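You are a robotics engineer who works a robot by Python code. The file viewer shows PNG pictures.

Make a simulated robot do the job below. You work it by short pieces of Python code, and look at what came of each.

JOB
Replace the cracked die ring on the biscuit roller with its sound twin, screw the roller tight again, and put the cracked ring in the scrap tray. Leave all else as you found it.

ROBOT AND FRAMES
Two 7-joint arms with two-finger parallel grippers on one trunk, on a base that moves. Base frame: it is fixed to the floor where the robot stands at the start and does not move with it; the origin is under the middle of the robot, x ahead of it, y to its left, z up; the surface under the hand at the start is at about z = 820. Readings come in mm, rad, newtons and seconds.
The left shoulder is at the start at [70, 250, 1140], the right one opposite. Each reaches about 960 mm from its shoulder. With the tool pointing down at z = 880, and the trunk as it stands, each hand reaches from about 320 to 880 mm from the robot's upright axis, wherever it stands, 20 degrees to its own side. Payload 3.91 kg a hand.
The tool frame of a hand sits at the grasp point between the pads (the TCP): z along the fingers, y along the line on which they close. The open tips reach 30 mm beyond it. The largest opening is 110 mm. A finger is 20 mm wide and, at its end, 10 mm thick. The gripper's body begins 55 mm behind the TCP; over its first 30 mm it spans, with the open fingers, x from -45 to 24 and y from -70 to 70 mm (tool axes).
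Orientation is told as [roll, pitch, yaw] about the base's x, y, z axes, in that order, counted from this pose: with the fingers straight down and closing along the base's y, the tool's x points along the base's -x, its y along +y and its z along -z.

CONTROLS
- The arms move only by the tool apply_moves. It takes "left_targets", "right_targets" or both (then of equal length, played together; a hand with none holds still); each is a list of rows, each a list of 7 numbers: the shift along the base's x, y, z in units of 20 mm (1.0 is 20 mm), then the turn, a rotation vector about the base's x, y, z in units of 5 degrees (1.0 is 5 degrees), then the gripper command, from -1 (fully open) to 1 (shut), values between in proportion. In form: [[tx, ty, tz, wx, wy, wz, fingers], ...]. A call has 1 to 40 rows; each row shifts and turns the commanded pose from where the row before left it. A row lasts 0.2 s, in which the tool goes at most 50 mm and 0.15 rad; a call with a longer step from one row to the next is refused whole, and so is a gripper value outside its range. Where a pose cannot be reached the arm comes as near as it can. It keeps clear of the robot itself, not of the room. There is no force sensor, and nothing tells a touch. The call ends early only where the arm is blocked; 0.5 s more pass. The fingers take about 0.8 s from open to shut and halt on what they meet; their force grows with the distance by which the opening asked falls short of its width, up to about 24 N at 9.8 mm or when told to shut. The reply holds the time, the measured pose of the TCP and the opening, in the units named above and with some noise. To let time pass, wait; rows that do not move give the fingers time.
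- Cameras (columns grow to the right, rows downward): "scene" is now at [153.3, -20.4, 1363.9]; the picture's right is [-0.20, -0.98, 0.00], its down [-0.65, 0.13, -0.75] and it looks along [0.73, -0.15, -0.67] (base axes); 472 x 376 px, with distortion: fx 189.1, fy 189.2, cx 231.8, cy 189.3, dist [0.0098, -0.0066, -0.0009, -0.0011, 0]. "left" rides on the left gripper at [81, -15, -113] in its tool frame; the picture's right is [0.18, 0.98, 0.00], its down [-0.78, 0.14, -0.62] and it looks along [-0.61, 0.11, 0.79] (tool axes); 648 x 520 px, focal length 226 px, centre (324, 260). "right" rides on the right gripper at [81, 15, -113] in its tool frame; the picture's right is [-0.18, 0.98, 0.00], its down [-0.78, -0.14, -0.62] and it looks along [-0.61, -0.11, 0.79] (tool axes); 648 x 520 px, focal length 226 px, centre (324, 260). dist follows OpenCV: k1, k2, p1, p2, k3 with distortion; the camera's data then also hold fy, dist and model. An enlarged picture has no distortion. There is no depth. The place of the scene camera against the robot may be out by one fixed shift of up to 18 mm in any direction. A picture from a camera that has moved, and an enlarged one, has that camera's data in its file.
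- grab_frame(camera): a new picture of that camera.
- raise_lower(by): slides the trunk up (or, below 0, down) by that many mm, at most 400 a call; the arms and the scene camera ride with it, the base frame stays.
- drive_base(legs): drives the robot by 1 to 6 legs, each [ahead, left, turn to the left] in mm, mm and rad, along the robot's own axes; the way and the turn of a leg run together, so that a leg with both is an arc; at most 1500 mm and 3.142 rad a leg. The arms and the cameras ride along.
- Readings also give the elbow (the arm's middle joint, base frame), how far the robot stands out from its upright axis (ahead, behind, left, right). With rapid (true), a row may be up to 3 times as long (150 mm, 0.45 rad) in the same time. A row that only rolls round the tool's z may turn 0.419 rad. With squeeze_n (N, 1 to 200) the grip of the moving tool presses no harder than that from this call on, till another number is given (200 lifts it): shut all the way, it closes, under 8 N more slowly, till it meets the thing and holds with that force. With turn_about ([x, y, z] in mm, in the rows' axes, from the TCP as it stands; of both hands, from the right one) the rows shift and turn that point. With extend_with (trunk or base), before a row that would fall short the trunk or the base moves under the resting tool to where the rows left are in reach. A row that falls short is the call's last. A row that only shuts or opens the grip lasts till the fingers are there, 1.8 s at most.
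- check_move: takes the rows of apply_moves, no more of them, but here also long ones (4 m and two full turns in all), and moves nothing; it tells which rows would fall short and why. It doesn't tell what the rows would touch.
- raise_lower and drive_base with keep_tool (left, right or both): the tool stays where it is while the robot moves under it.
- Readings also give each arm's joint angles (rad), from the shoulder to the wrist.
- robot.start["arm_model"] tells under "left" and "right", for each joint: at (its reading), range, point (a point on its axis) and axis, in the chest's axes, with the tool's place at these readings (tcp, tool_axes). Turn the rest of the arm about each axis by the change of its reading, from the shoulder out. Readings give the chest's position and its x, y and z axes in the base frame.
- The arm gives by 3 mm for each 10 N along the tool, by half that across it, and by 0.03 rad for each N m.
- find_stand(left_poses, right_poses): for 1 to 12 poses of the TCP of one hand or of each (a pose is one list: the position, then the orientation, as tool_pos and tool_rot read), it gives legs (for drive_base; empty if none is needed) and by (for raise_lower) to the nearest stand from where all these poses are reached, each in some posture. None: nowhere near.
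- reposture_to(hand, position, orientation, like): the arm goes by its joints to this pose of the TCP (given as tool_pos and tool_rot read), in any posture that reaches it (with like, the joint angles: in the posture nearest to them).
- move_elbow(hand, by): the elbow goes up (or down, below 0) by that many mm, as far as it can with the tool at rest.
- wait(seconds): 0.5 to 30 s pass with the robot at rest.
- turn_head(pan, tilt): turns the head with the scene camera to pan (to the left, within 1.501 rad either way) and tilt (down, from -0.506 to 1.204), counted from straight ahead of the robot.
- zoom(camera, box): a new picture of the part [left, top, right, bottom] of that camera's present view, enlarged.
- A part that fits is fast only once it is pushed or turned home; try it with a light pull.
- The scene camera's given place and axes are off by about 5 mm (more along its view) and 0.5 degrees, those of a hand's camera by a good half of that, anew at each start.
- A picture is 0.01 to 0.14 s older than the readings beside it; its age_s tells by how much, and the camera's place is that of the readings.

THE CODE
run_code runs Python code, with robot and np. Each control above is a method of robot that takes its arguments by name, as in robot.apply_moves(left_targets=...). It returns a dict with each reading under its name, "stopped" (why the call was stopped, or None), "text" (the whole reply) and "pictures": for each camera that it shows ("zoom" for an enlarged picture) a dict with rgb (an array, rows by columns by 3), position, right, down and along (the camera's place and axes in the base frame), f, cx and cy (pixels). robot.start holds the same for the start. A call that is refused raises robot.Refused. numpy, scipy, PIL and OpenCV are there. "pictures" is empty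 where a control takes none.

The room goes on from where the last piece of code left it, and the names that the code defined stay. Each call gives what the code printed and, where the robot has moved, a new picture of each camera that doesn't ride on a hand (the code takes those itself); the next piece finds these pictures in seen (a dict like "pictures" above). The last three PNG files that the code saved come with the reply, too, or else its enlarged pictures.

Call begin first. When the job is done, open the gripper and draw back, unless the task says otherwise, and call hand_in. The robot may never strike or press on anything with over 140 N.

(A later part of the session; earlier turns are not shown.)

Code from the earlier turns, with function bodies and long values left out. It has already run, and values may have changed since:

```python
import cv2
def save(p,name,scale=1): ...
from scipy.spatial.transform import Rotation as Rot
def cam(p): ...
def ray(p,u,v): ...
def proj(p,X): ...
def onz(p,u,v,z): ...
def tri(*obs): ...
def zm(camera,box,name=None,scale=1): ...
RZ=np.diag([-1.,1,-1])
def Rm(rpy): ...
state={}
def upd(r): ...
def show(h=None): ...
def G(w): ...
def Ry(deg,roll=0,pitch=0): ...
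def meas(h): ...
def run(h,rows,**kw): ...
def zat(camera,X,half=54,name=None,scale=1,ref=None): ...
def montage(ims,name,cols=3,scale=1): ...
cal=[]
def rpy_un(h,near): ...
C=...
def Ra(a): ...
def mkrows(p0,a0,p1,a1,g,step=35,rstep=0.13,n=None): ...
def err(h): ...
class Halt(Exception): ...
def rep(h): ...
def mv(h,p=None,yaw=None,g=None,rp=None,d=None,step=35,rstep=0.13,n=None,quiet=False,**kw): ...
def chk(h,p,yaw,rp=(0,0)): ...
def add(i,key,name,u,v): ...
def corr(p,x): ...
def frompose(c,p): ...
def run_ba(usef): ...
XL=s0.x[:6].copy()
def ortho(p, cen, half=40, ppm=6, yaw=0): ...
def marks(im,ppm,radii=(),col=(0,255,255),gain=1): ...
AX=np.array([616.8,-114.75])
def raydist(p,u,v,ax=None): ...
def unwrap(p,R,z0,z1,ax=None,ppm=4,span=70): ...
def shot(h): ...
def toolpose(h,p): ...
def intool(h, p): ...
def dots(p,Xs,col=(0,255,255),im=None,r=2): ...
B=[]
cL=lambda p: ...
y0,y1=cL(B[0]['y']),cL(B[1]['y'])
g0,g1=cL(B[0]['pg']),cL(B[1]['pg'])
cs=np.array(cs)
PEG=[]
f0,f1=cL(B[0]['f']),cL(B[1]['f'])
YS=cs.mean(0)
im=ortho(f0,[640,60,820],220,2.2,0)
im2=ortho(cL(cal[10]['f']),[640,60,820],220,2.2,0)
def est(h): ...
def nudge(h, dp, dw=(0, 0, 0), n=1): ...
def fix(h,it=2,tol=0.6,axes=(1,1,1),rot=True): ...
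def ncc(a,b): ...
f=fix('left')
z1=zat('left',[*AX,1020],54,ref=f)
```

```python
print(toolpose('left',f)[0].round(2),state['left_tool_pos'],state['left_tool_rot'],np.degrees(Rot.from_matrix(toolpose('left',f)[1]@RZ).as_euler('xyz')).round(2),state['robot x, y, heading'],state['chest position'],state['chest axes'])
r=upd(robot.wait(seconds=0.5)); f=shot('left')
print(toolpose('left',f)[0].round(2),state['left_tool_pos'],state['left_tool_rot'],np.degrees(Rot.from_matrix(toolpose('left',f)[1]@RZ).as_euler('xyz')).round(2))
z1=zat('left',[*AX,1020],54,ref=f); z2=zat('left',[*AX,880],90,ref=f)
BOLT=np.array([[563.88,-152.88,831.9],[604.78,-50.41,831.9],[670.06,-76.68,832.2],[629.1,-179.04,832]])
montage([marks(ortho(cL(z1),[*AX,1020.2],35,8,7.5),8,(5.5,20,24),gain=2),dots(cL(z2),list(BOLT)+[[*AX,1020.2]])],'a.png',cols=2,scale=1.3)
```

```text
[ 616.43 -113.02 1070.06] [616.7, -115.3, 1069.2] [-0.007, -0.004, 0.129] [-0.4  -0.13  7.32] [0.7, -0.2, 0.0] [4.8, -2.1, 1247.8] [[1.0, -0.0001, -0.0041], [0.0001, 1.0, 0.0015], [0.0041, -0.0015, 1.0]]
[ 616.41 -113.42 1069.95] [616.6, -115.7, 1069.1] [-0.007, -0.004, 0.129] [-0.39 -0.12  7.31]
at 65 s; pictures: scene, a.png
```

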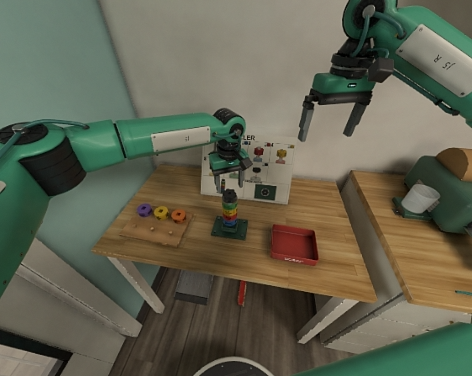

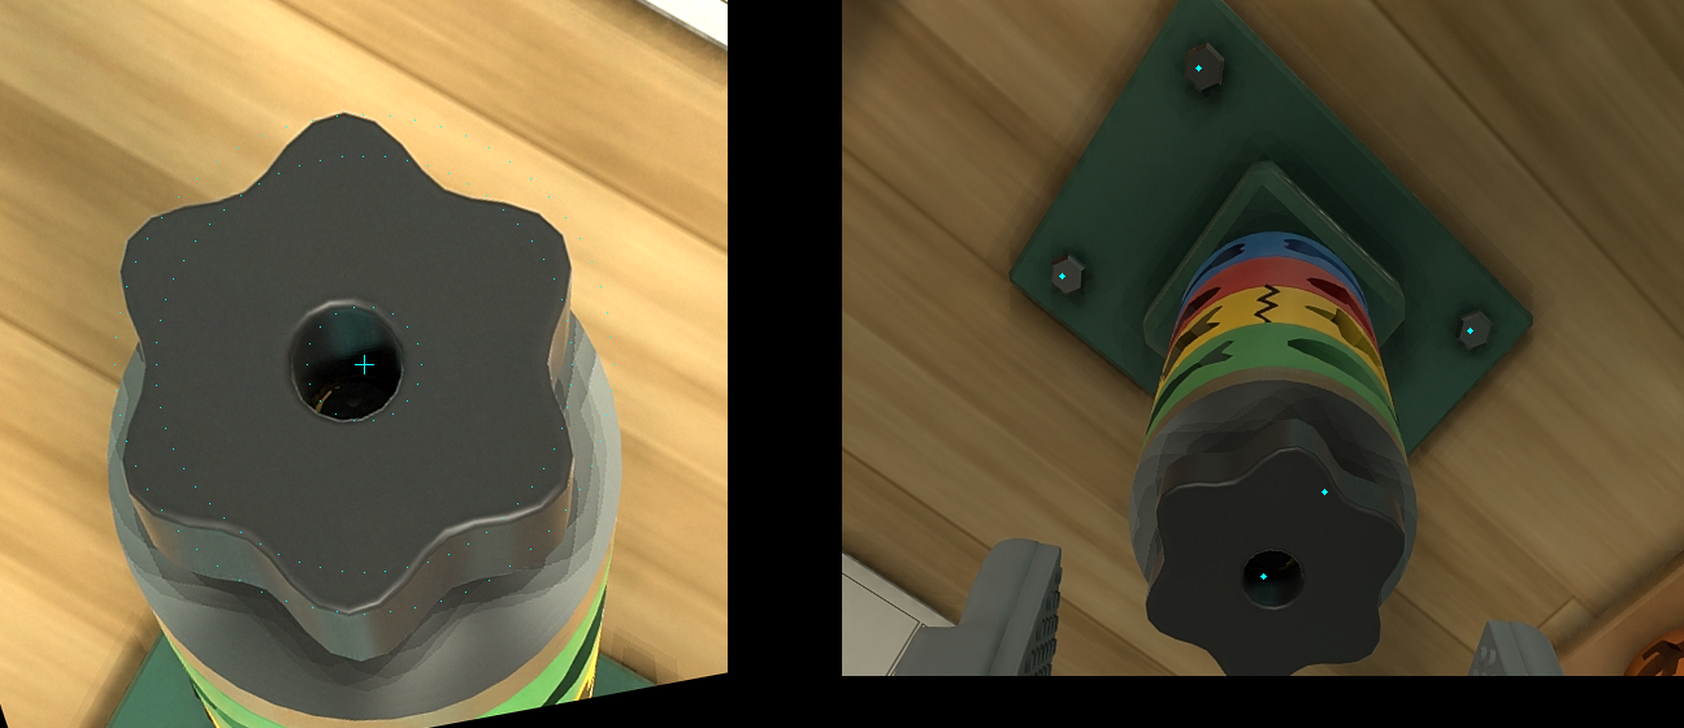

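```python
def toolcam(h,p):
    # camera in a frame at the TCP with x ahead (tool -x), y = tool y, z up (tool -z)
    q=intool(h,p); q=dict(q)
    for k in('position','right','down','along'): q[k]=RZ@np.array(q[k])
    return q
def ztool(h,X,half=54):
    base=dict(f=225.6,cx=324.,cy=260.,rgb=np.zeros((520,648,3)),position=0,right=0,down=0,along=0)
    return toolcam(h,zat(h,X,half,ref=toolcam(h,base)))
def knobpts(yaw=0):
    t=np.radians(np.arange(0,360,3.)); r=21.9+2.1*np.cos(6*t); t=t+np.radians(yaw); return np.c_[r*np.cos(t),r*np.sin(t)]
def circ(r,n=90):
    t=np.linspace(0,2*np.pi,n,endpoint=False); return np.c_[r*np.cos(t),r*np.sin(t)]
def sq(s,yaw=0,n=10):
    t=np.linspace(-s/2,s/2,n,endpoint=False); e=np.full(n,s/2); P=np.r_[np.c_[e,t],np.c_[-t,e],np.c_[-e,-t],np.c_[t,-e]]
    a=np.radians(yaw); return P@np.array([[np.cos(a),np.sin(a)],[-np.sin(a),np.cos(a)]])
def tv(q,z,shapes=(),half=36,ppm=9,gain=1.8,cen=(0,0),grid=True):
    im=np.clip(ortho(q,[cen[0],cen[1],z],half,ppm)*float(gain),0,255).astype(np.uint8); c=(im.shape[0]-1)/2
    for s in shapes:
        for x,y in s: cv2.circle(im,(int(round((c-y*ppm)*16)),int(round((c-x*ppm)*16))),12,(0,255,255),-1,cv2.LINE_AA,4)
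    for k in range(-3,4):
        cv2.circle(im,(int(round(c+k*ppm)),int(round(c))),1,(255,0,255),-1); cv2.circle(im,(int(round(c)),int(round(c+k*ppm))),1,(255,0,255),-1)
    return im
mv('left',[*AX,1070],-52.5)
mv('left',[*AX,1033],step=15); upd(robot.wait(seconds=0.5))
p,Rr,f=est('left'); print(p)
q=ztool('left',[0,0,-15],64)
montage([q,tv(q,1020.2-p[2],[knobpts(),circ(5.6,24)])],'a.png',cols=2,scale=1.3)
zat('scene',[617,-115,1010],30,'b.png',1.5)
```

```text
left t 67.6 [616.4, -115.5, 1070.8] [ -0.2   0.1 -52.6] w 66.0 err [-0.4 -0.8  0.8] [-0.06  0.17 -0.1 ] q7 -2.834
left t 68.6 [616.2, -115.7, 1032.9] [ -0.2  -0.1 -52.3] w 66.0 err [-0.6 -1.  -0.1] [-0.15  0.1   0.19] q7 -2.826
[ 615.73039159 -115.97156519 1032.72385389]
at 69 s; pictures: scene, a.png, b.png
```

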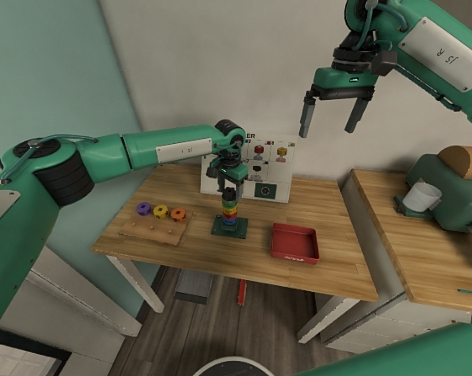

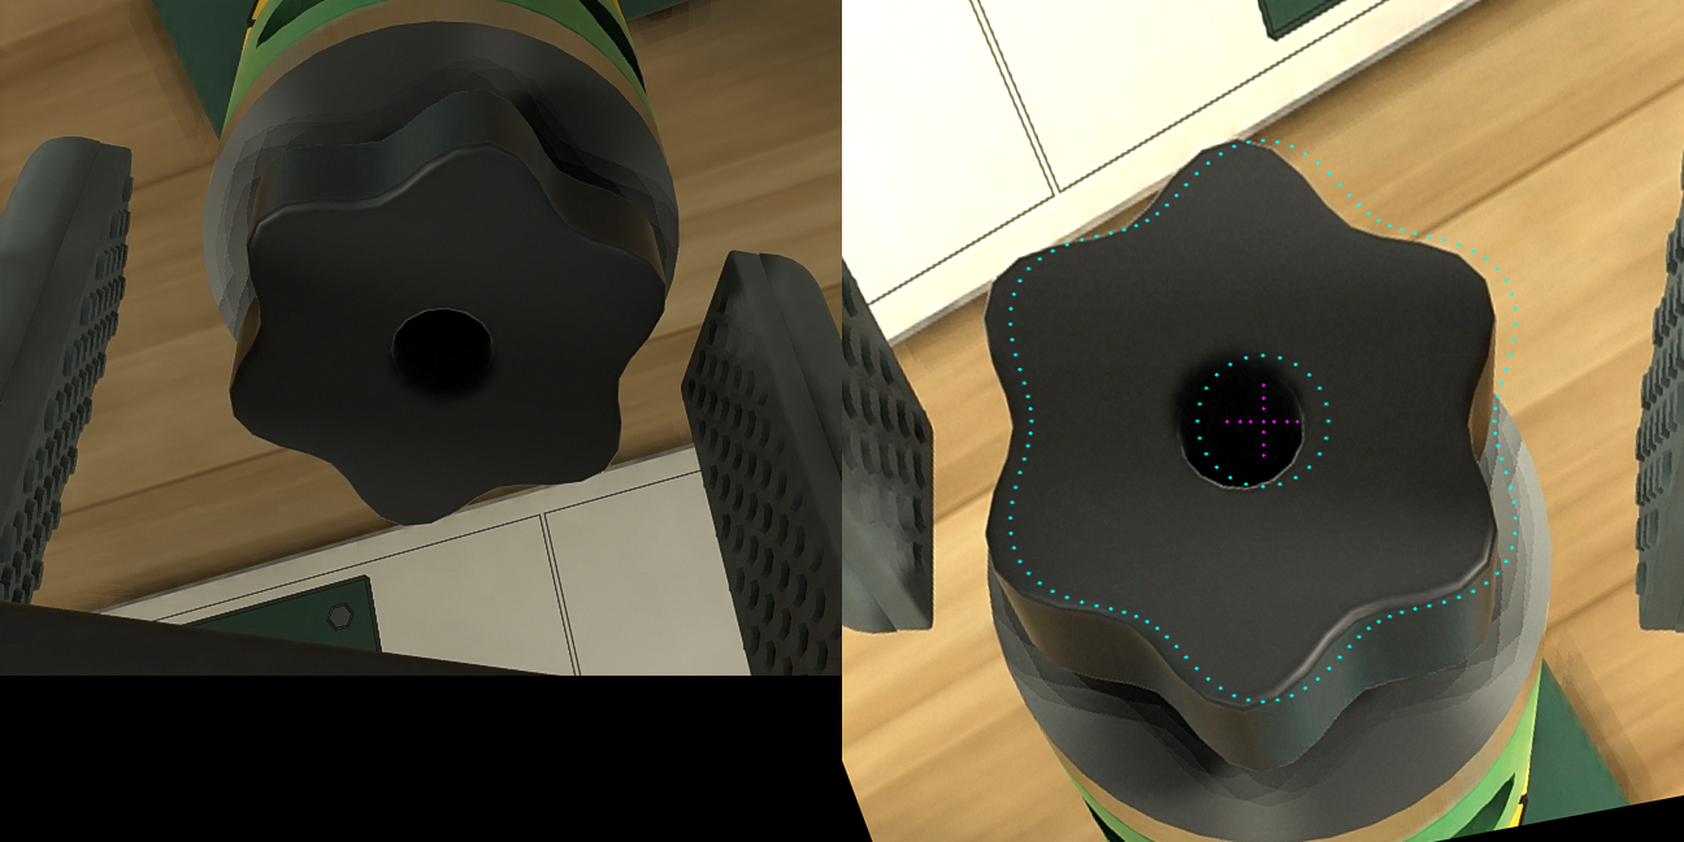

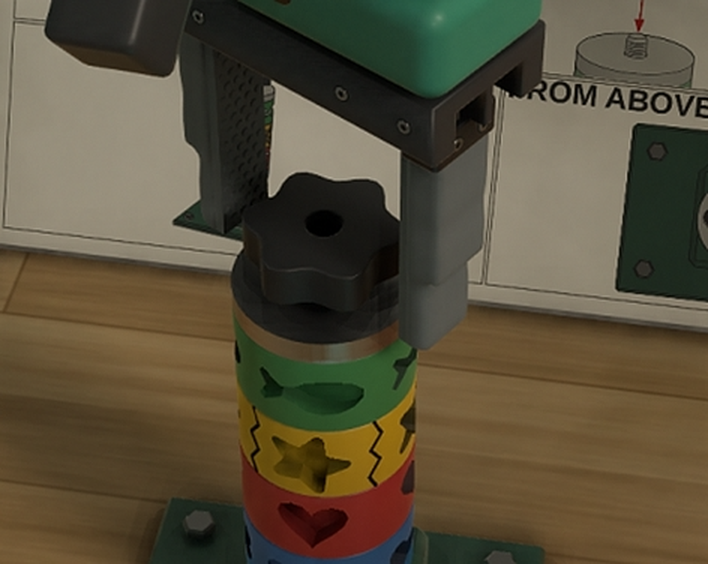

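```python
from scipy.ndimage import map_coordinates, gaussian_filter
from scipy.optimize import minimize
def normals(P):
    t=np.roll(P,-1,0)-np.roll(P,1,0); t/=np.linalg.norm(t,axis=1)[:,None]; return np.c_[t[:,1],-t[:,0]]
def fitshape(q,shapes,x0,rng=(3,3,0,0),steps=(0.5,0.5,1,1.5),mask=None,freez=False,freeyaw=False,d=0.25):
    # x0 = x,y,z,yaw ; shapes: list of closed outlines
    P=np.vstack(shapes); N=np.vstack([normals(s) for s in shapes])
    if mask is not None: m=mask(P); P=P[m]; N=N[m]
    raw=np.sqrt(np.asarray(q['rgb']).astype(float)+4)
    def mk(sig,d):
        im=gaussian_filter(raw,(sig,sig,0))
        def score(x):
            a=np.radians(x[3]); Rr=np.array([[np.cos(a),np.sin(a)],[-np.sin(a),np.cos(a)]])
            A=np.r_[P+N*d,P-N*d]@Rr+x[:2]; uv=proj(q,np.c_[A,np.full(len(A),x[2])])
            v=np.stack([map_coordinates(im[...,c],[uv[:,1],uv[:,0]],order=1,mode='nearest') for c in range(3)],1)
            return np.mean(np.sqrt(np.linalg.norm(v[:len(P)]-v[len(P):],axis=1)+0.02))
        return score
    sc=mk(1.8,0.4); x0=np.array(x0,float)
    gs=[np.arange(-r,r+1e-6,s) for r,s in zip(rng,steps)]
    cand=[x0+np.array([a,b,c,e]) for a in gs[0] for b in gs[1] for c in gs[2] for e in gs[3]]
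    x=max(cand,key=sc); free=[0,1]+([2] if freez else [])+([3] if freeyaw else [])
    for s in (sc,mk(0.8,d)):
        def fn(y):
            xx=x.copy(); xx[free]=y; return -s(xx)
        y0=x[free]; r=minimize(fn,y0,method='Nelder-Mead',options=dict(initial_simplex=np.vstack([y0,y0+np.eye(len(free))*0.3]),xatol=0.01,fatol=1e-5)); x=x.copy(); x[free]=r.x
    return x,-r.fun
def placed(shapes,x):
    a=np.radians(x[3]); Rr=np.array([[np.cos(a),np.sin(a)],[-np.sin(a),np.cos(a)]]); return [s@Rr+x[:2] for s in shapes]
def t2b(h,v):
    a=np.radians(C[h]['a'][2]); return np.array([v[0]*np.cos(a)-v[1]*np.sin(a),v[0]*np.sin(a)+v[1]*np.cos(a),v[2] if len(v)>2 else 0])
KN=[knobpts()]
def knobfit(z,yaw=0,yr=0):
    q=ztool('left',[0,0,z],64)
    x,s=fitshape(q,KN,[0,0,z,yaw],rng=(3,3,0,yr),steps=(0.6,0.6,1,3),freeyaw=True); x2,s2=fitshape(q,KN,x,rng=(0,0,0,0),freeyaw=True,freez=True)
    print('  knob in tool',x.round(2),round(s,2),'free z',x2.round(2),round(s2,2)); return x,q
x,q=knobfit(-12.5)
nudge('left',t2b('left',[x[0],x[1],0])); upd(robot.wait(seconds=0.5))
x,q=knobfit(-12.5); ia=tv(q,x[2],placed(KN,x))
mv('left',g=1,n=2); upd(robot.wait(seconds=0.5)); rep('left')
x,q=knobfit(-12.5); ib=tv(q,x[2],placed(KN,x))
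montage([ia,ib],'a.png',cols=2)
```

```text
knob in tool [ -0.25   1.99 -12.5    0.32] 1.64 free z [ -0.13   2.02 -12.73   0.37] 1.64
  knob in tool [ -0.48  -0.45 -12.5    0.23] 1.57 free z [ -0.18  -0.42 -12.92   0.23] 1.58
left t 71.1 [618.5, -113.7, 1033.5] [ -0.2   0.  -52.4] w 40.9 err [1.7 1.  0.5] [-0.1   0.14  0.07] q7 -2.831
left t 71.6 [618.4, -113.7, 1033.5] [ -0.2   0.  -52.4] w 40.9 err [1.6 1.  0.5] [-0.1   0.14  0.07] q7 -2.831
  knob in tool [  0.14   0.15 -12.5    0.55] 1.41 free z [  0.42   0.14 -12.93   0.59] 1.41
at 72 s; pictures: scene, a.png
```

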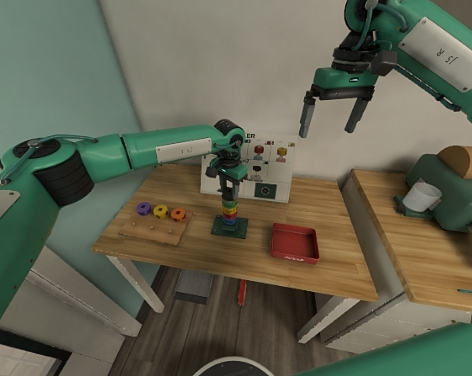

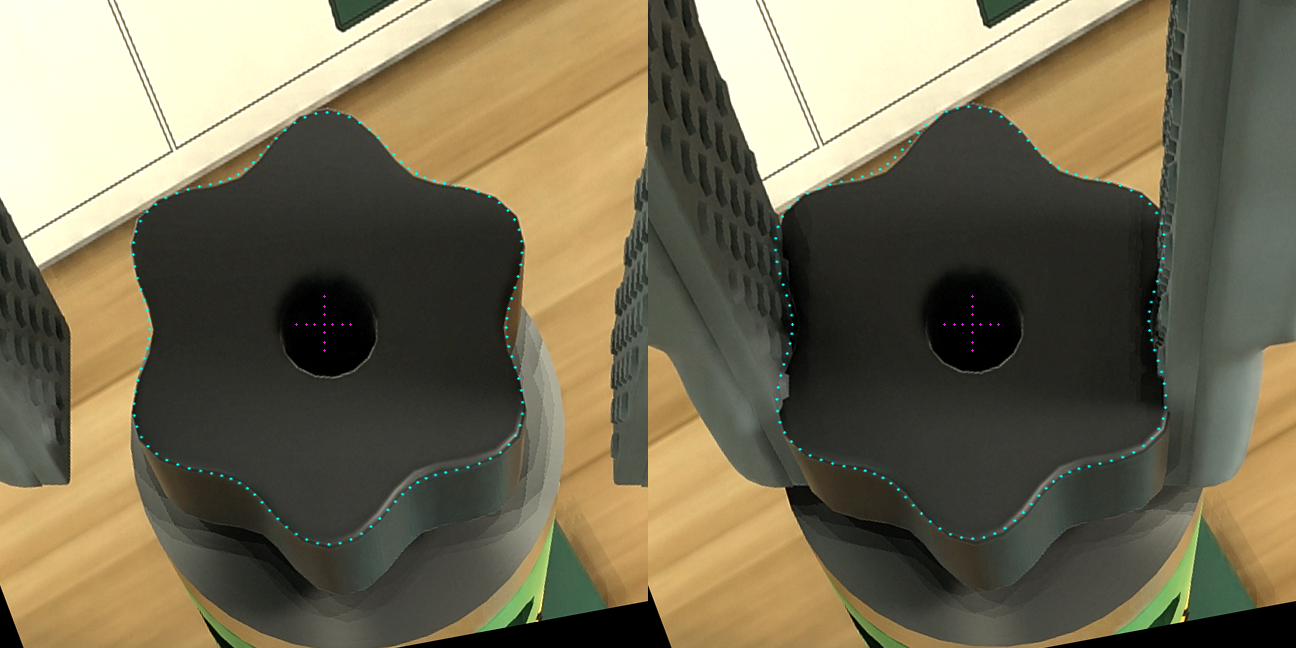

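```python
sa=zat('scene',[617,-115,970],36)
mv('left',yaw=-32.5,rstep=0.07); x,q=knobfit(-12.7,0,12)
mv('left',yaw=7.5,rstep=0.07); x,q=knobfit(-12.7,0,12)
sb=zat('scene',[617,-115,970],36)
montage([sa,sb],'b.png',cols=2,scale=1.6)
montage([q,tv(q,x[2],placed(KN,x))],'a.png',cols=2)
```

```text
left t 72.9 [618.5, -113.7, 1033.5] [  0.    0.1 -32.8] w 40.9 err [1.7 1.  0.5] [ 0.03  0.05 -0.27] q7 -2.491
  knob in tool [  0.21   0.05 -12.7    0.16] 1.7 free z [ 1.60e-01  1.00e-02 -1.26e+01  1.00e-01] 1.7
left t 75.3 [618.5, -113.6, 1033.7] [-0.1  0.1  7.3] w 40.9 err [1.7 1.2 0.7] [-0.13  0.1  -0.22] q7 -1.791
  knob in tool [  0.18   0.05 -12.7    0.48] 1.53 free z [  0.36   0.11 -12.92   0.58] 1.53
at 75 s; pictures: scene, b.png, a.png
```

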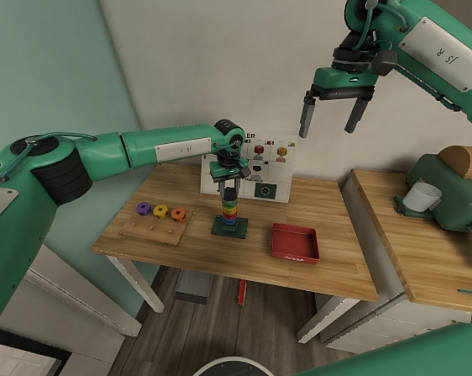

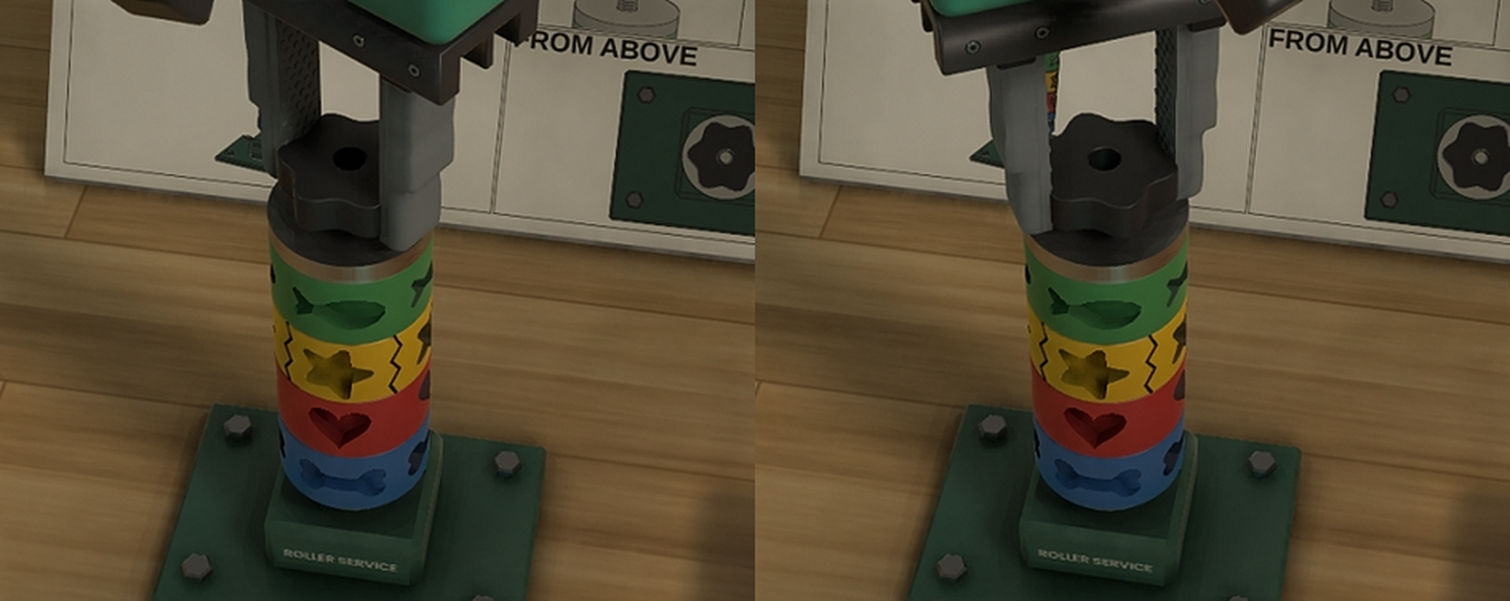

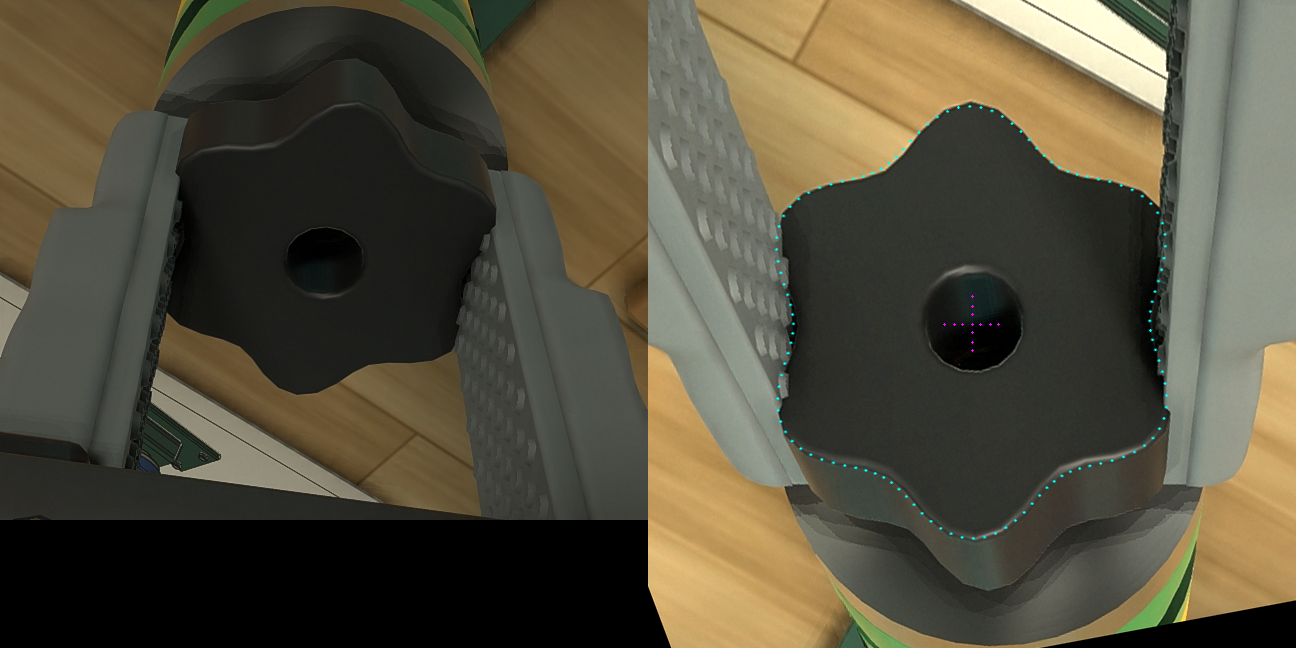

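```python
turned=60
for yaw in (67.5,127.5,187.5,247.5):
    mv('left',yaw=yaw,d=[0,0,0.25]); turned+=60
    print('   ',turned,toolpose('left',shot('left'))[0].round(2))
x,q=knobfit(-12.7,0,6)
def pull(dz=2.5):
    z0=state['left_tool_pos'][2]; mv('left',d=[0,0,dz],quiet=True); upd(robot.wait(seconds=0.5)); z1=state['left_tool_pos'][2]
    print('  pull: rose',round(z1-z0,2),'of',dz); return z1-z0
pull(2.0); x,q=knobfit(-12.7,0,6)
sb=zat('scene',[617,-115,990],26,'b.png',1.5)
```

```text
left t 77.4 [617.6, -114.5, 1032.1] [-0.1  0.2 67.6] w 40.9 err [ 0.8  0.2 -1.2] [-0.2  -0.04  0.11] q7 -0.742
    120 [ 617.58 -113.03 1033.54]
left t 79.7 [617.5, -114.5, 1032.4] [0.000e+00 1.000e-01 1.277e+02] w 40.9 err [ 0.7  0.2 -1.1] [-0.05 -0.03  0.21] q7 0.304
    180 [ 616.25 -115.22 1033.71]
left t 81.8 [617.5, -114.7, 1032.6] [-3.000e-01 -1.000e-01  1.877e+02] w 40.9 err [ 0.7  0.  -1.2] [0.27 0.15 0.15] q7 1.333
    240 [ 615.72 -115.16 1033.65]
left t 84.0 [617.7, -114.7, 1033.7] [-5.000e-01 -2.000e-01  2.478e+02] w 40.9 err [ 0.9  0.  -0.3] [-0.04  0.51  0.31] q7 2.361
    300 [ 618.67 -114.8  1033.7 ]
  knob in tool [  0.14   0.06 -12.7    0.58] 1.31 free z [  0.12   0.06 -12.68   0.59] 1.31
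  pull: rose 0.0 of 2.0
  knob in tool [  0.14   0.06 -12.7    0.57] 1.33 free z [  0.15   0.07 -12.72   0.54] 1.33
at 85 s; pictures: scene, b.png
```

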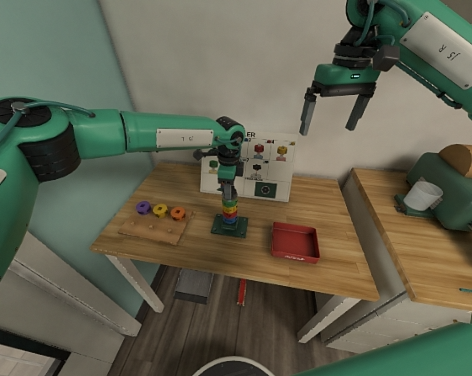

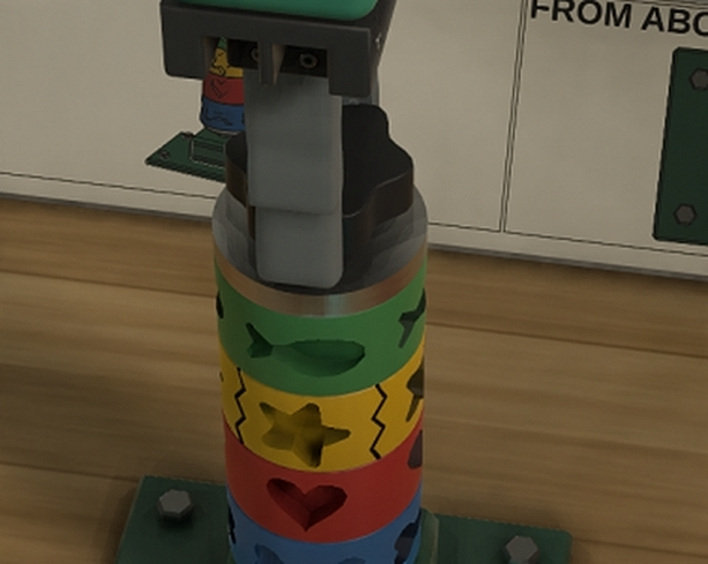

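```python
mv('left',d=[0,0,-2.0],quiet=True)
def centre_knob(zexp,tol=0.45,it=2):
    for i in range(it+1):
        x,q=knobfit(zexp,0,6)
        if np.hypot(x[0],x[1])<tol or i==it: break
        nudge('left',t2b('left',[x[0]*0.8,x[1]*0.8,0]))
    return x,q
def unscrew_stroke():
    global turned
    mv('left',g=G(66),n=1,quiet=True); upd(robot.wait(seconds=0.5))
    mv('left',yaw=-52.5,rstep=0.35)
    x,q=centre_knob(-12.7)
    mv('left',g=1,n=1,quiet=True); upd(robot.wait(seconds=0.5)); rep('left')
    mv('left',yaw=247.5,d=[0,0,1.25],rstep=0.2); turned+=300
    print('turned',turned,'z',est('left')[0].round(2))
    knobfit(-12.7,0,6)
    up=pull(2.5)
    if up>1.5: return True
    mv('left',d=[0,0,-2.5],quiet=True); return False
free=unscrew_stroke(); show('left')
if not free: free=unscrew_stroke(); show('left')
sb=zat('scene',[617,-115,1000],26,'b.png',1.5)
```

```text
left t 89.9 [618.2, -114.4, 1033.4] [ -0.6   0.  -52.4] w 65.9 err [ 1.4  0.3 -0.6] [-0.38  0.5   0.13] q7 -2.836
  knob in tool [ -0.14  -0.49 -12.7    0.42] 1.61 free z [ -0.14  -0.49 -12.69   0.43] 1.61
  knob in tool [  0.18  -0.59 -12.7    0.21] 1.57 free z [ -0.3   -0.69 -11.96   0.24] 1.63
  knob in tool [  0.24  -0.39 -12.7    0.12] 1.55 free z [ -0.19  -0.49 -12.05   0.13] 1.62
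left t 91.9 [617.8, -114.6, 1033.2] [ -0.2  -0.3 -52.5] w 40.5 err [ 1.   0.2 -0.8] [-0.37  0.01  0.02] q7 -2.831
left t 97.8 [617.0, -115.8, 1034.9] [-2.000e-01 -2.000e-01  2.474e+02] w 40.5 err [ 0.2 -1.  -0.3] [-0.15  0.25 -0.14] q7 2.363
turned 600 z [ 616.81 -115.5  1034.78]
  knob in tool [ -0.13   0.02 -12.7    0.23] 1.34 free z [ -0.18  -0.06 -12.44   0.56] 1.34
  pull: rose 0.0 of 2.5
left [617.0, -115.8, 1034.9] [-0.003, -0.004, -1.961] w 40.5 q [1.787, -0.045, -1.927, 1.223, -1.23, 1.311, 2.367] elb [459.2, 215.9, 1313.2]
left t 104.0 [618.0, -114.7, 1032.2] [ -0.1  -0.2 -52.7] w 65.5 err [ 1.2  0.  -3. ] [-0.17 -0.06 -0.15] q7 -2.834
  knob in tool [  0.7    0.28 -12.7    0.59] 1.5 free z [ -0.66   0.04 -10.94   0.11] 1.7
  knob in tool [  0.68  -0.09 -12.7    0.87] 1.58 free z [ -0.53  -0.32 -11.14   0.38] 1.73
  knob in tool [  0.12   0.33 -12.7    0.79] 1.58 free z [ -1.12   0.07 -11.05   0.3 ] 1.75
left t 106.5 [619.4, -115.7, 1032.8] [ -0.1   0.1 -52.6] w 40.7 err [ 2.6 -1.  -2.5] [-0.02  0.13 -0.1 ] q7 -2.838
left t 112.3 [615.9, -115.5, 1033.9] [ -0.4  -0.5 247.7] w 40.7 err [-0.9 -0.8 -2.6] [-0.27  0.55  0.2 ] q7 2.367
turned 900 z [ 616.34 -115.53 1034.8 ]
  knob in tool [ -0.1    0.08 -12.7   -0.32] 1.26 free z [ -1.86  -0.45 -10.37  -0.38] 1.38
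  pull: rose 0.0 of 2.5
left [615.9, -115.6, 1033.9] [-0.01, -0.001, -1.957] w 40.7 q [1.768, -0.049, -1.916, 1.213, -1.246, 1.318, 2.368] elb [462.4, 211.0, 1314.8]
at 114 s; pictures: scene, b.png
```

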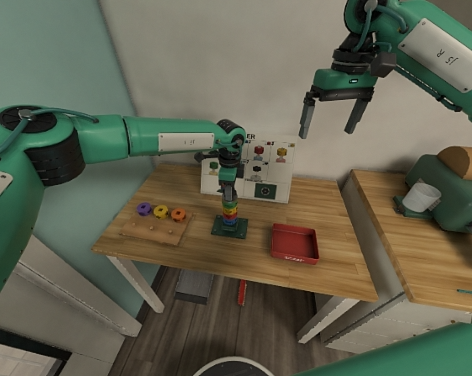

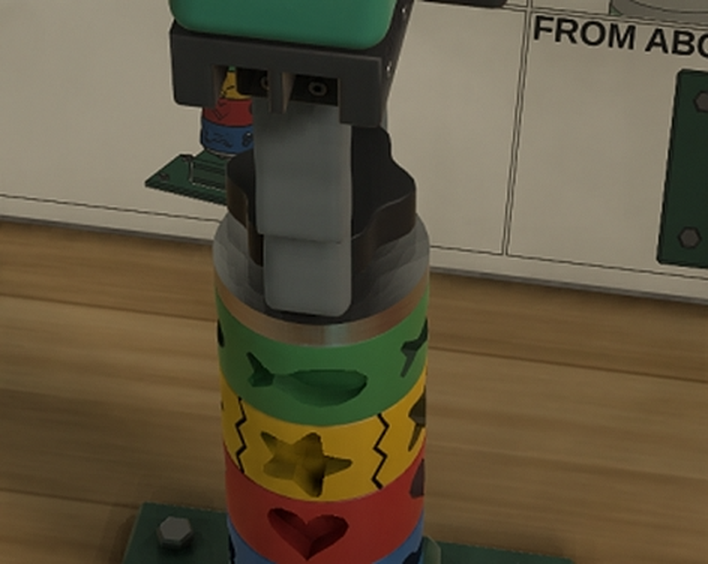

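```python
def knobfit(z,yaw=0,yr=0,quiet=False):
    q=ztool('left',[0,0,z],64)
    x,s=fitshape(q,KN,[0,0,z,yaw],rng=(3,3,3,yr),steps=(0.75,0.75,1.5,3),freeyaw=True,freez=True)
    if not quiet: print('  knob in tool',x.round(2),round(s,2))
    return x,q
def centre_knob(zexp,tol=0.5,it=2):
    for i in range(it+1):
        x,q=knobfit(zexp,0,3)
        if (np.hypot(x[0],x[1])<tol and abs(x[2]-zexp)<0.8) or i==it: break
        nudge('left',t2b('left',[x[0]*0.8,x[1]*0.8,(x[2]-zexp)*0.9]))
    return x,q
def unscrew_stroke():
    global turned
    mv('left',g=G(66),n=1,quiet=True); upd(robot.wait(seconds=0.5))
    mv('left',yaw=-52.5,rstep=0.35)
    x,q=centre_knob(-12.7); print('  knob top',round(est('left')[0][2]+x[2],2))
    mv('left',g=1,n=1,quiet=True); upd(robot.wait(seconds=0.5)); rep('left')
    mv('left',yaw=247.5,d=[0,0,1.25],rstep=0.2); turned+=300
    print('turned',turned,'z',est('left')[0].round(2))
    knobfit(-12.7,0,3)
    up=pull(2.0)
    if up>1.0: return True
    mv('left',d=[0,0,-2.0],quiet=True); return False
free=unscrew_stroke()
if not free: free=unscrew_stroke()
show('left'); print(free)
sb=zat('scene',[617,-115,1000],26,'b.png',1.5)
```

```text
left t 118.4 [618.6, -115.5, 1033.4] [ -0.3   0.2 -52.6] w 65.5 err [ 1.8 -0.8 -3.1] [-0.04  0.33 -0.1 ] q7 -2.838
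  knob in tool [-0.88 -0.26 -9.79 -1.29] 1.78
  knob in tool [ -0.72  -0.04 -11.5   -0.12] 1.71
  knob in tool [ -0.13   0.4  -12.36  -0.2 ] 1.69
  knob top 1024.07
left t 120.9 [616.1, -113.9, 1036.3] [ -0.2   0.1 -52.5] w 40.7 err [-0.7  0.8 -0.2] [-0.05  0.25  0.02] q7 -2.834
left t 126.7 [617.3, -115.8, 1038.2] [ -0.5   0.  247.7] w 40.7 err [ 0.5 -1.   0.5] [0.2  0.48 0.2 ] q7 2.37
turned 1200 z [ 616.7  -115.27 1037.68]
  knob in tool [ -0.37  -0.04 -12.6    0.24] 1.33
  pull: rose 0.0 of 2.0
left t 132.5 [616.5, -115.8, 1036.6] [ -0.3   0.  -52.8] w 65.8 err [-0.3 -1.  -1.2] [-0.17  0.23 -0.33] q7 -2.834
  knob in tool [  0.32   0.76 -12.14   0.1 ] 1.79
  knob in tool [ -0.24   0.36 -12.49   0.37] 1.76
  knob top 1024.67
left t 134.5 [619.2, -115.5, 1036.7] [ -0.1   0.  -52.6] w 40.5 err [ 2.4 -0.8 -1. ] [-0.07  0.09 -0.1 ] q7 -2.834
left t 140.3 [617.8, -115.3, 1039.1] [-4.000e-01 -1.000e-01  2.475e+02] w 40.5 err [ 1.  -0.5  0.1] [ 0.1   0.39 -0.03] q7 2.381
turned 1500 z [ 617.69 -115.29 1038.69]
  knob in tool [ -1.31  -0.34 -12.26   0.46] 1.35
  pull: rose 0.7 of 2.0
left [617.2, -115.3, 1038.9] [-0.01, -0.005, -1.966] w 40.5 q [1.728, -0.03, -1.841, 1.218, -1.318, 1.374, 2.375] elb [464.8, 222.1, 1300.8]
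False
at 142 s; pictures: scene, b.png
```

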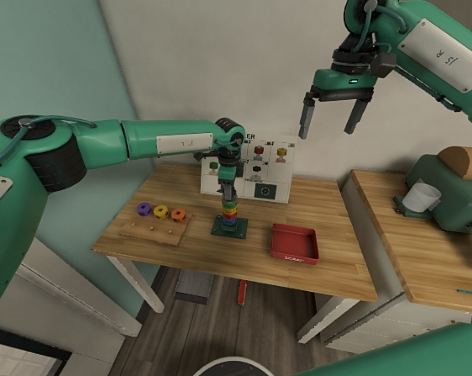

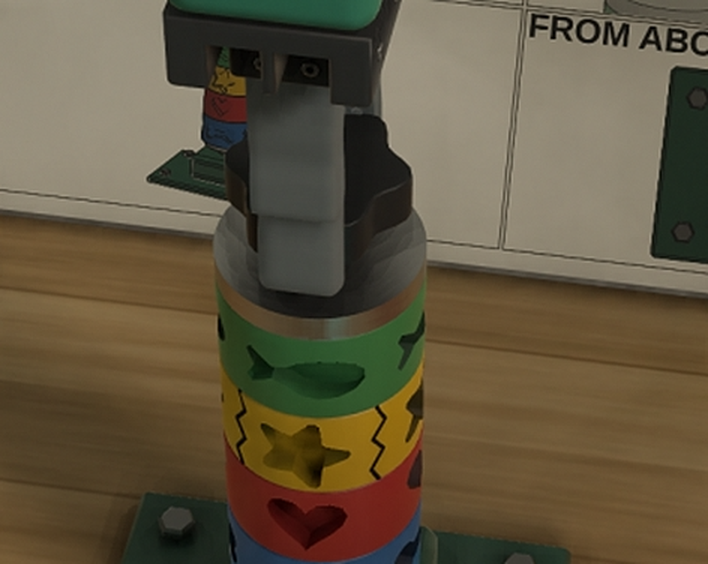

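```python
up=pull(4.0); x,q=knobfit(-12.7,0,3); rep('left')
sb=zat('scene',[617,-115,1000],26,'b.png',1.5); save(q,'a.png')
```

```text
pull: rose 1.8 of 4.0
  knob in tool [ -1.32  -0.35 -12.24   0.44] 1.37
left t 142.7 [618.2, -115.5, 1040.7] [ -0.5  -0.3 247.3] w 40.5 err [ 1.4 -0.8 -2.3] [-0.07  0.59 -0.2 ] q7 2.375
at 143 s; pictures: scene, b.png, a.png
```

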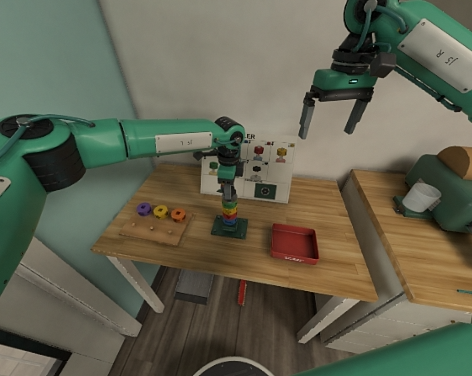

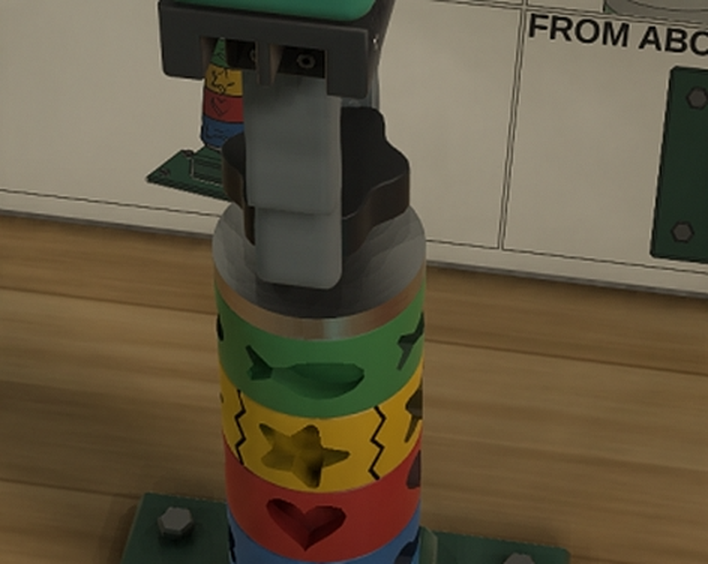

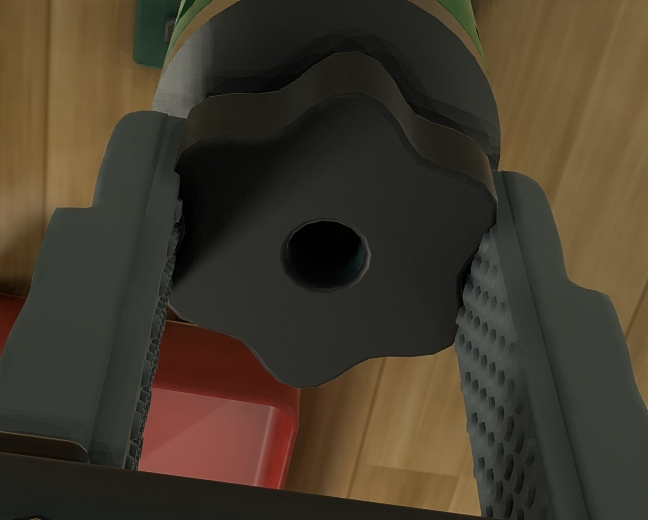

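```python
up=pull(4.0); x,q=knobfit(-12.7,0,3)
if up>2.5:
    mv('left',d=[0,0,35],step=10); x,q=knobfit(-12.7,0,3)
    mv('left',yaw=127.5,rstep=0.2)
sb=zat('scene',[617,-115,1020],30,'b.png',1.8)
q=ztool('left',[0,0,-45],64); save(q,'a.png')
```

```text
pull: rose 4.8 of 4.0
  knob in tool [ -1.15  -0.34 -12.48   0.38] 1.37
left t 145.1 [617.5, -116.0, 1082.5] [-5.000e-01 -1.000e-01  2.474e+02] w 40.5 err [ 0.7 -1.2  0.5] [ 0.14  0.5  -0.09] q7 2.37
  knob in tool [ -0.96  -0.04 -12.89   0.03] 1.44
left t 147.7 [618.9, -114.9, 1081.5] [ -0.4  -0.2 127.5] w 40.5 err [ 2.1 -0.2 -0.5] [ 0.43 -0.18  0.04] q7 0.304
at 148 s; pictures: scene, b.png, a.png
```

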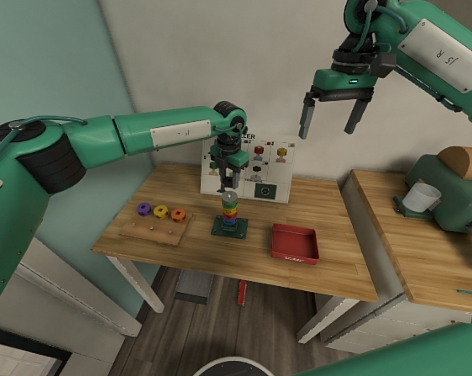

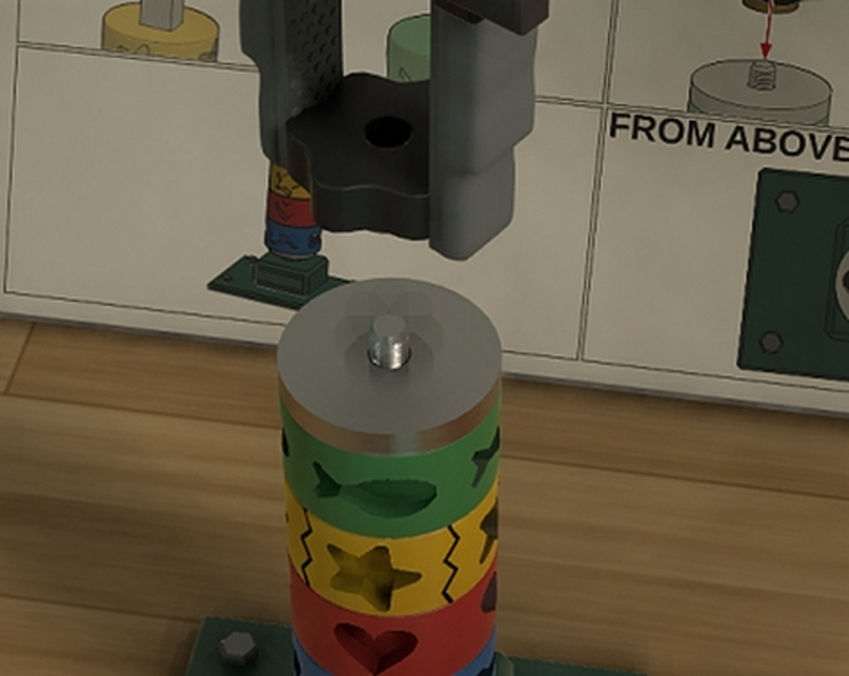

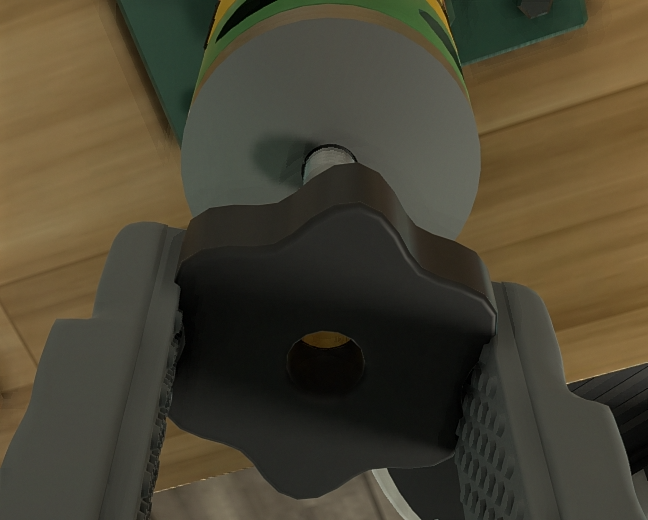

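```python
mv('left',yaw=-22,rstep=0.25)
KP=np.array([638.6,8.5])
mv('left',[*KP,1082]); mv('left',[*KP,880],step=30); f=fix('left')
mv('left',[*KP,858],step=10); print(est('left')[0].round(2))
for i in range(3):
    mv('left',d=[0,0,-2]); print(est('left')[0].round(2))
x,q=knobfit(-12.7,0,3)
montage([shot('left'),zat('scene',[*KP,850],30)],'a.png',cols=2,scale=1.4)
```

```text
left t 150.2 [618.4, -115.3, 1081.3] [ -0.2  -0.1 -22.2] w 40.5 err [ 1.6 -0.5 -0.7] [-0.2  -0.04 -0.17] q7 -2.3
left t 152.2 [640.2, 9.2, 1081.3] [ -0.2  -0.1 -21.8] w 40.5 err [ 1.6  0.7 -0.7] [-0.2  -0.04  0.23] q7 -2.389
left t 154.8 [640.0, 6.5, 879.2] [ -0.2  -0.1 -21.8] w 40.5 err [ 1.4 -2.  -0.8] [-0.2  -0.04  0.23] q7 -2.414
  fix [ 1.4  -1.83 -1.11] [-0.25 -0.09  0.18]
  fix [-0.2  -0.19  0.27] [-0.17 -0.1   0.14]
left t 156.3 [637.6, 8.9, 857.9] [ -0.2   0.1 -22.1] w 40.5 err [-1.   0.4 -0.1] [-0.17  0.19 -0.12] q7 -2.426
[637.     8.91 857.68]
left t 157.0 [638.8, 9.3, 855.4] [ -0.2   0.1 -22.1] w 40.5 err [ 0.2  0.8 -0.6] [-0.17  0.19 -0.12] q7 -2.429
[637.95   9.33 855.14]
left t 157.5 [639.6, 9.1, 855.1] [ -0.2   0.1 -22.1] w 40.5 err [1.  0.6 1.1] [-0.17  0.19 -0.06] q7 -2.431
[638.94   9.12 854.94]
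left t 158.0 [639.6, 9.2, 855.1] [ -0.3   0.1 -22.1] w 40.5 err [1.  0.7 3.1] [-0.24  0.16 -0.06] q7 -2.435
[638.92   9.22 854.92]
  knob in tool [ -0.11   0.04 -13.8   -0.02] 1.54
at 158 s; pictures: scene, a.png
```

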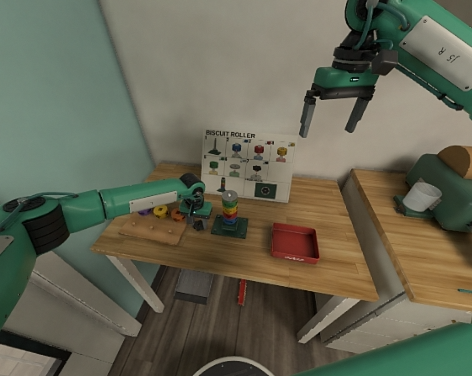

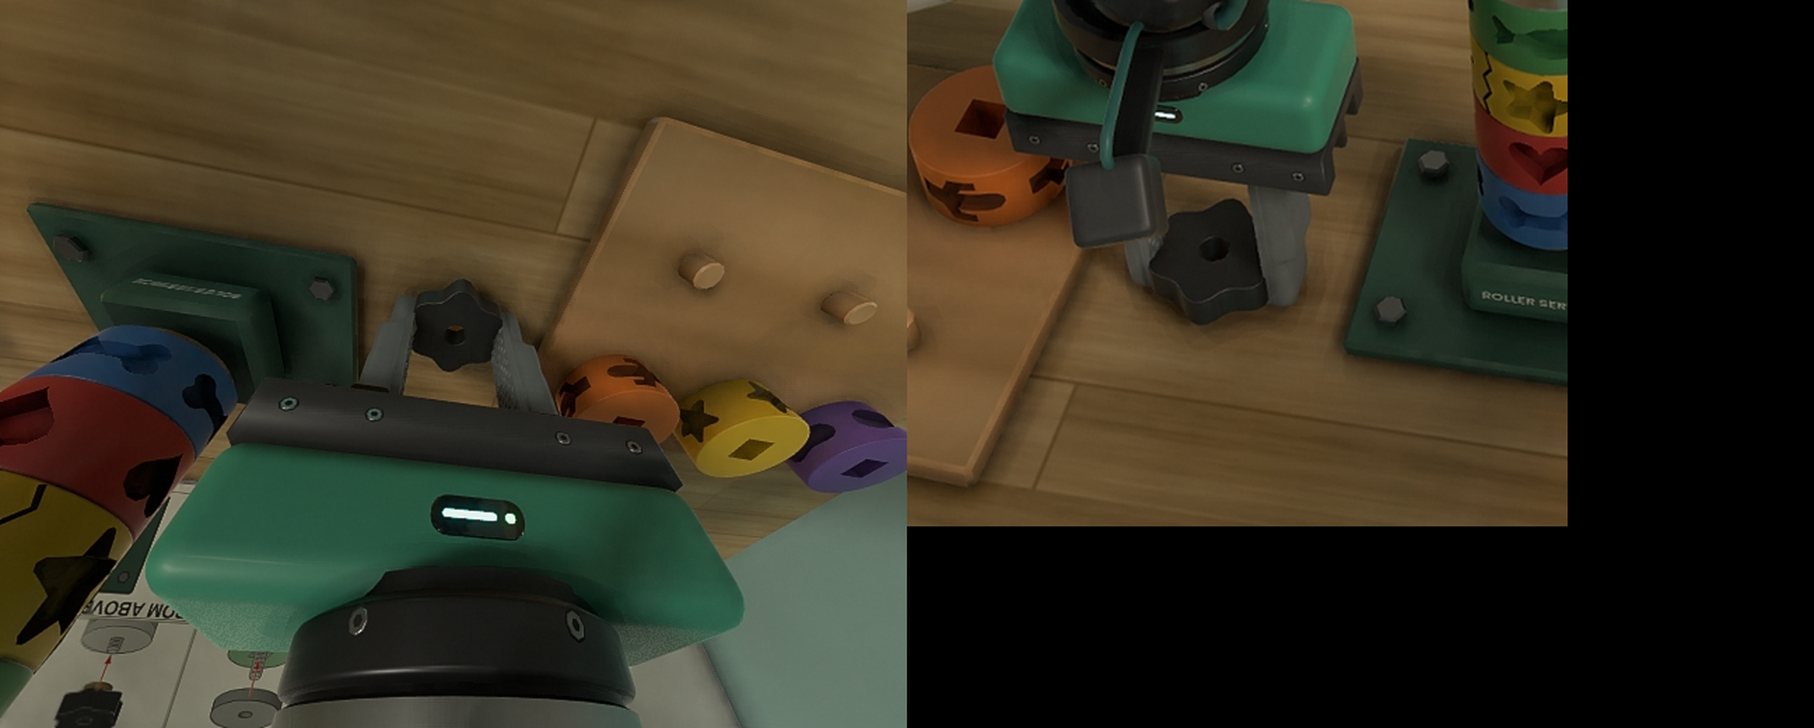

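```python
mv('left',d=[0,0,2.3]); mv('left',g=G(62),n=1); upd(robot.wait(seconds=0.5))
x,q=knobfit(-13,0,3)
mv('left',[*KP,900],step=15); mv('left',[*KP,1070]); 
fk=zat('scene',[*KP,850],30)
mv('left',[*AX,1060],-22,g=G(80)); f=fix('left')
p,_,_=est('left'); q=ztool('left',[0,0,998.5-p[2]],54)
WS=[circ(28,120)]
x,s=fitshape(q,WS,[0,0,998.5-p[2],0],rng=(3,3,1.5,0),steps=(0.75,0.75,1.5,1),freez=True); print(x,s,p+t2b('left',x[:3]))
montage([q,tv(q,x[2],placed(WS+[circ(5.5,20)],x),gain=1.4),fk],'a.png',cols=3)
```

```text
left t 158.7 [639.1, 9.9, 853.9] [ -0.3   0.1 -22.1] w 40.5 err [ 0.5  1.4 -0.4] [-0.24  0.16 -0.12] q7 -2.431
left t 159.2 [639.0, 9.2, 854.4] [ -0.3   0.1 -22.1] w 61.6 err [0.4 0.7 0.1] [-0.22  0.21 -0.06] q7 -2.433
  knob in tool [ -0.65  -0.62 -12.21   0.25] 1.4
left t 161.0 [640.1, 10.3, 900.1] [ -0.3   0.1 -22.1] w 61.6 err [1.5 1.8 0.1] [-0.22  0.21 -0.06] q7 -2.416
left t 163.1 [637.1, 9.2, 1069.4] [ -0.2   0.1 -22.1] w 61.6 err [-1.5  0.7 -0.6] [-0.17  0.19 -0.06] q7 -2.388
left t 164.4 [616.9, -113.4, 1058.5] [  0.    0.2 -22.1] w 79.7 err [ 0.1  1.3 -1.5] [ 0.09  0.21 -0.06] q7 -2.297
  fix [-0.77  1.82 -1.18] [ 0.08  0.22 -0.11]
  fix [-0.83  0.35 -0.46] [-0.04  0.22 -0.17]
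  fix [ 1.21 -0.46  0.56] [-0.03 -0.17 -0.17]
[ -0.08402257   0.57317802 -61.50551167   0.        ] 1.2397277318075757 [ 618.15084026 -114.64251142  999.05487987]
at 166 s; pictures: scene, a.png
```

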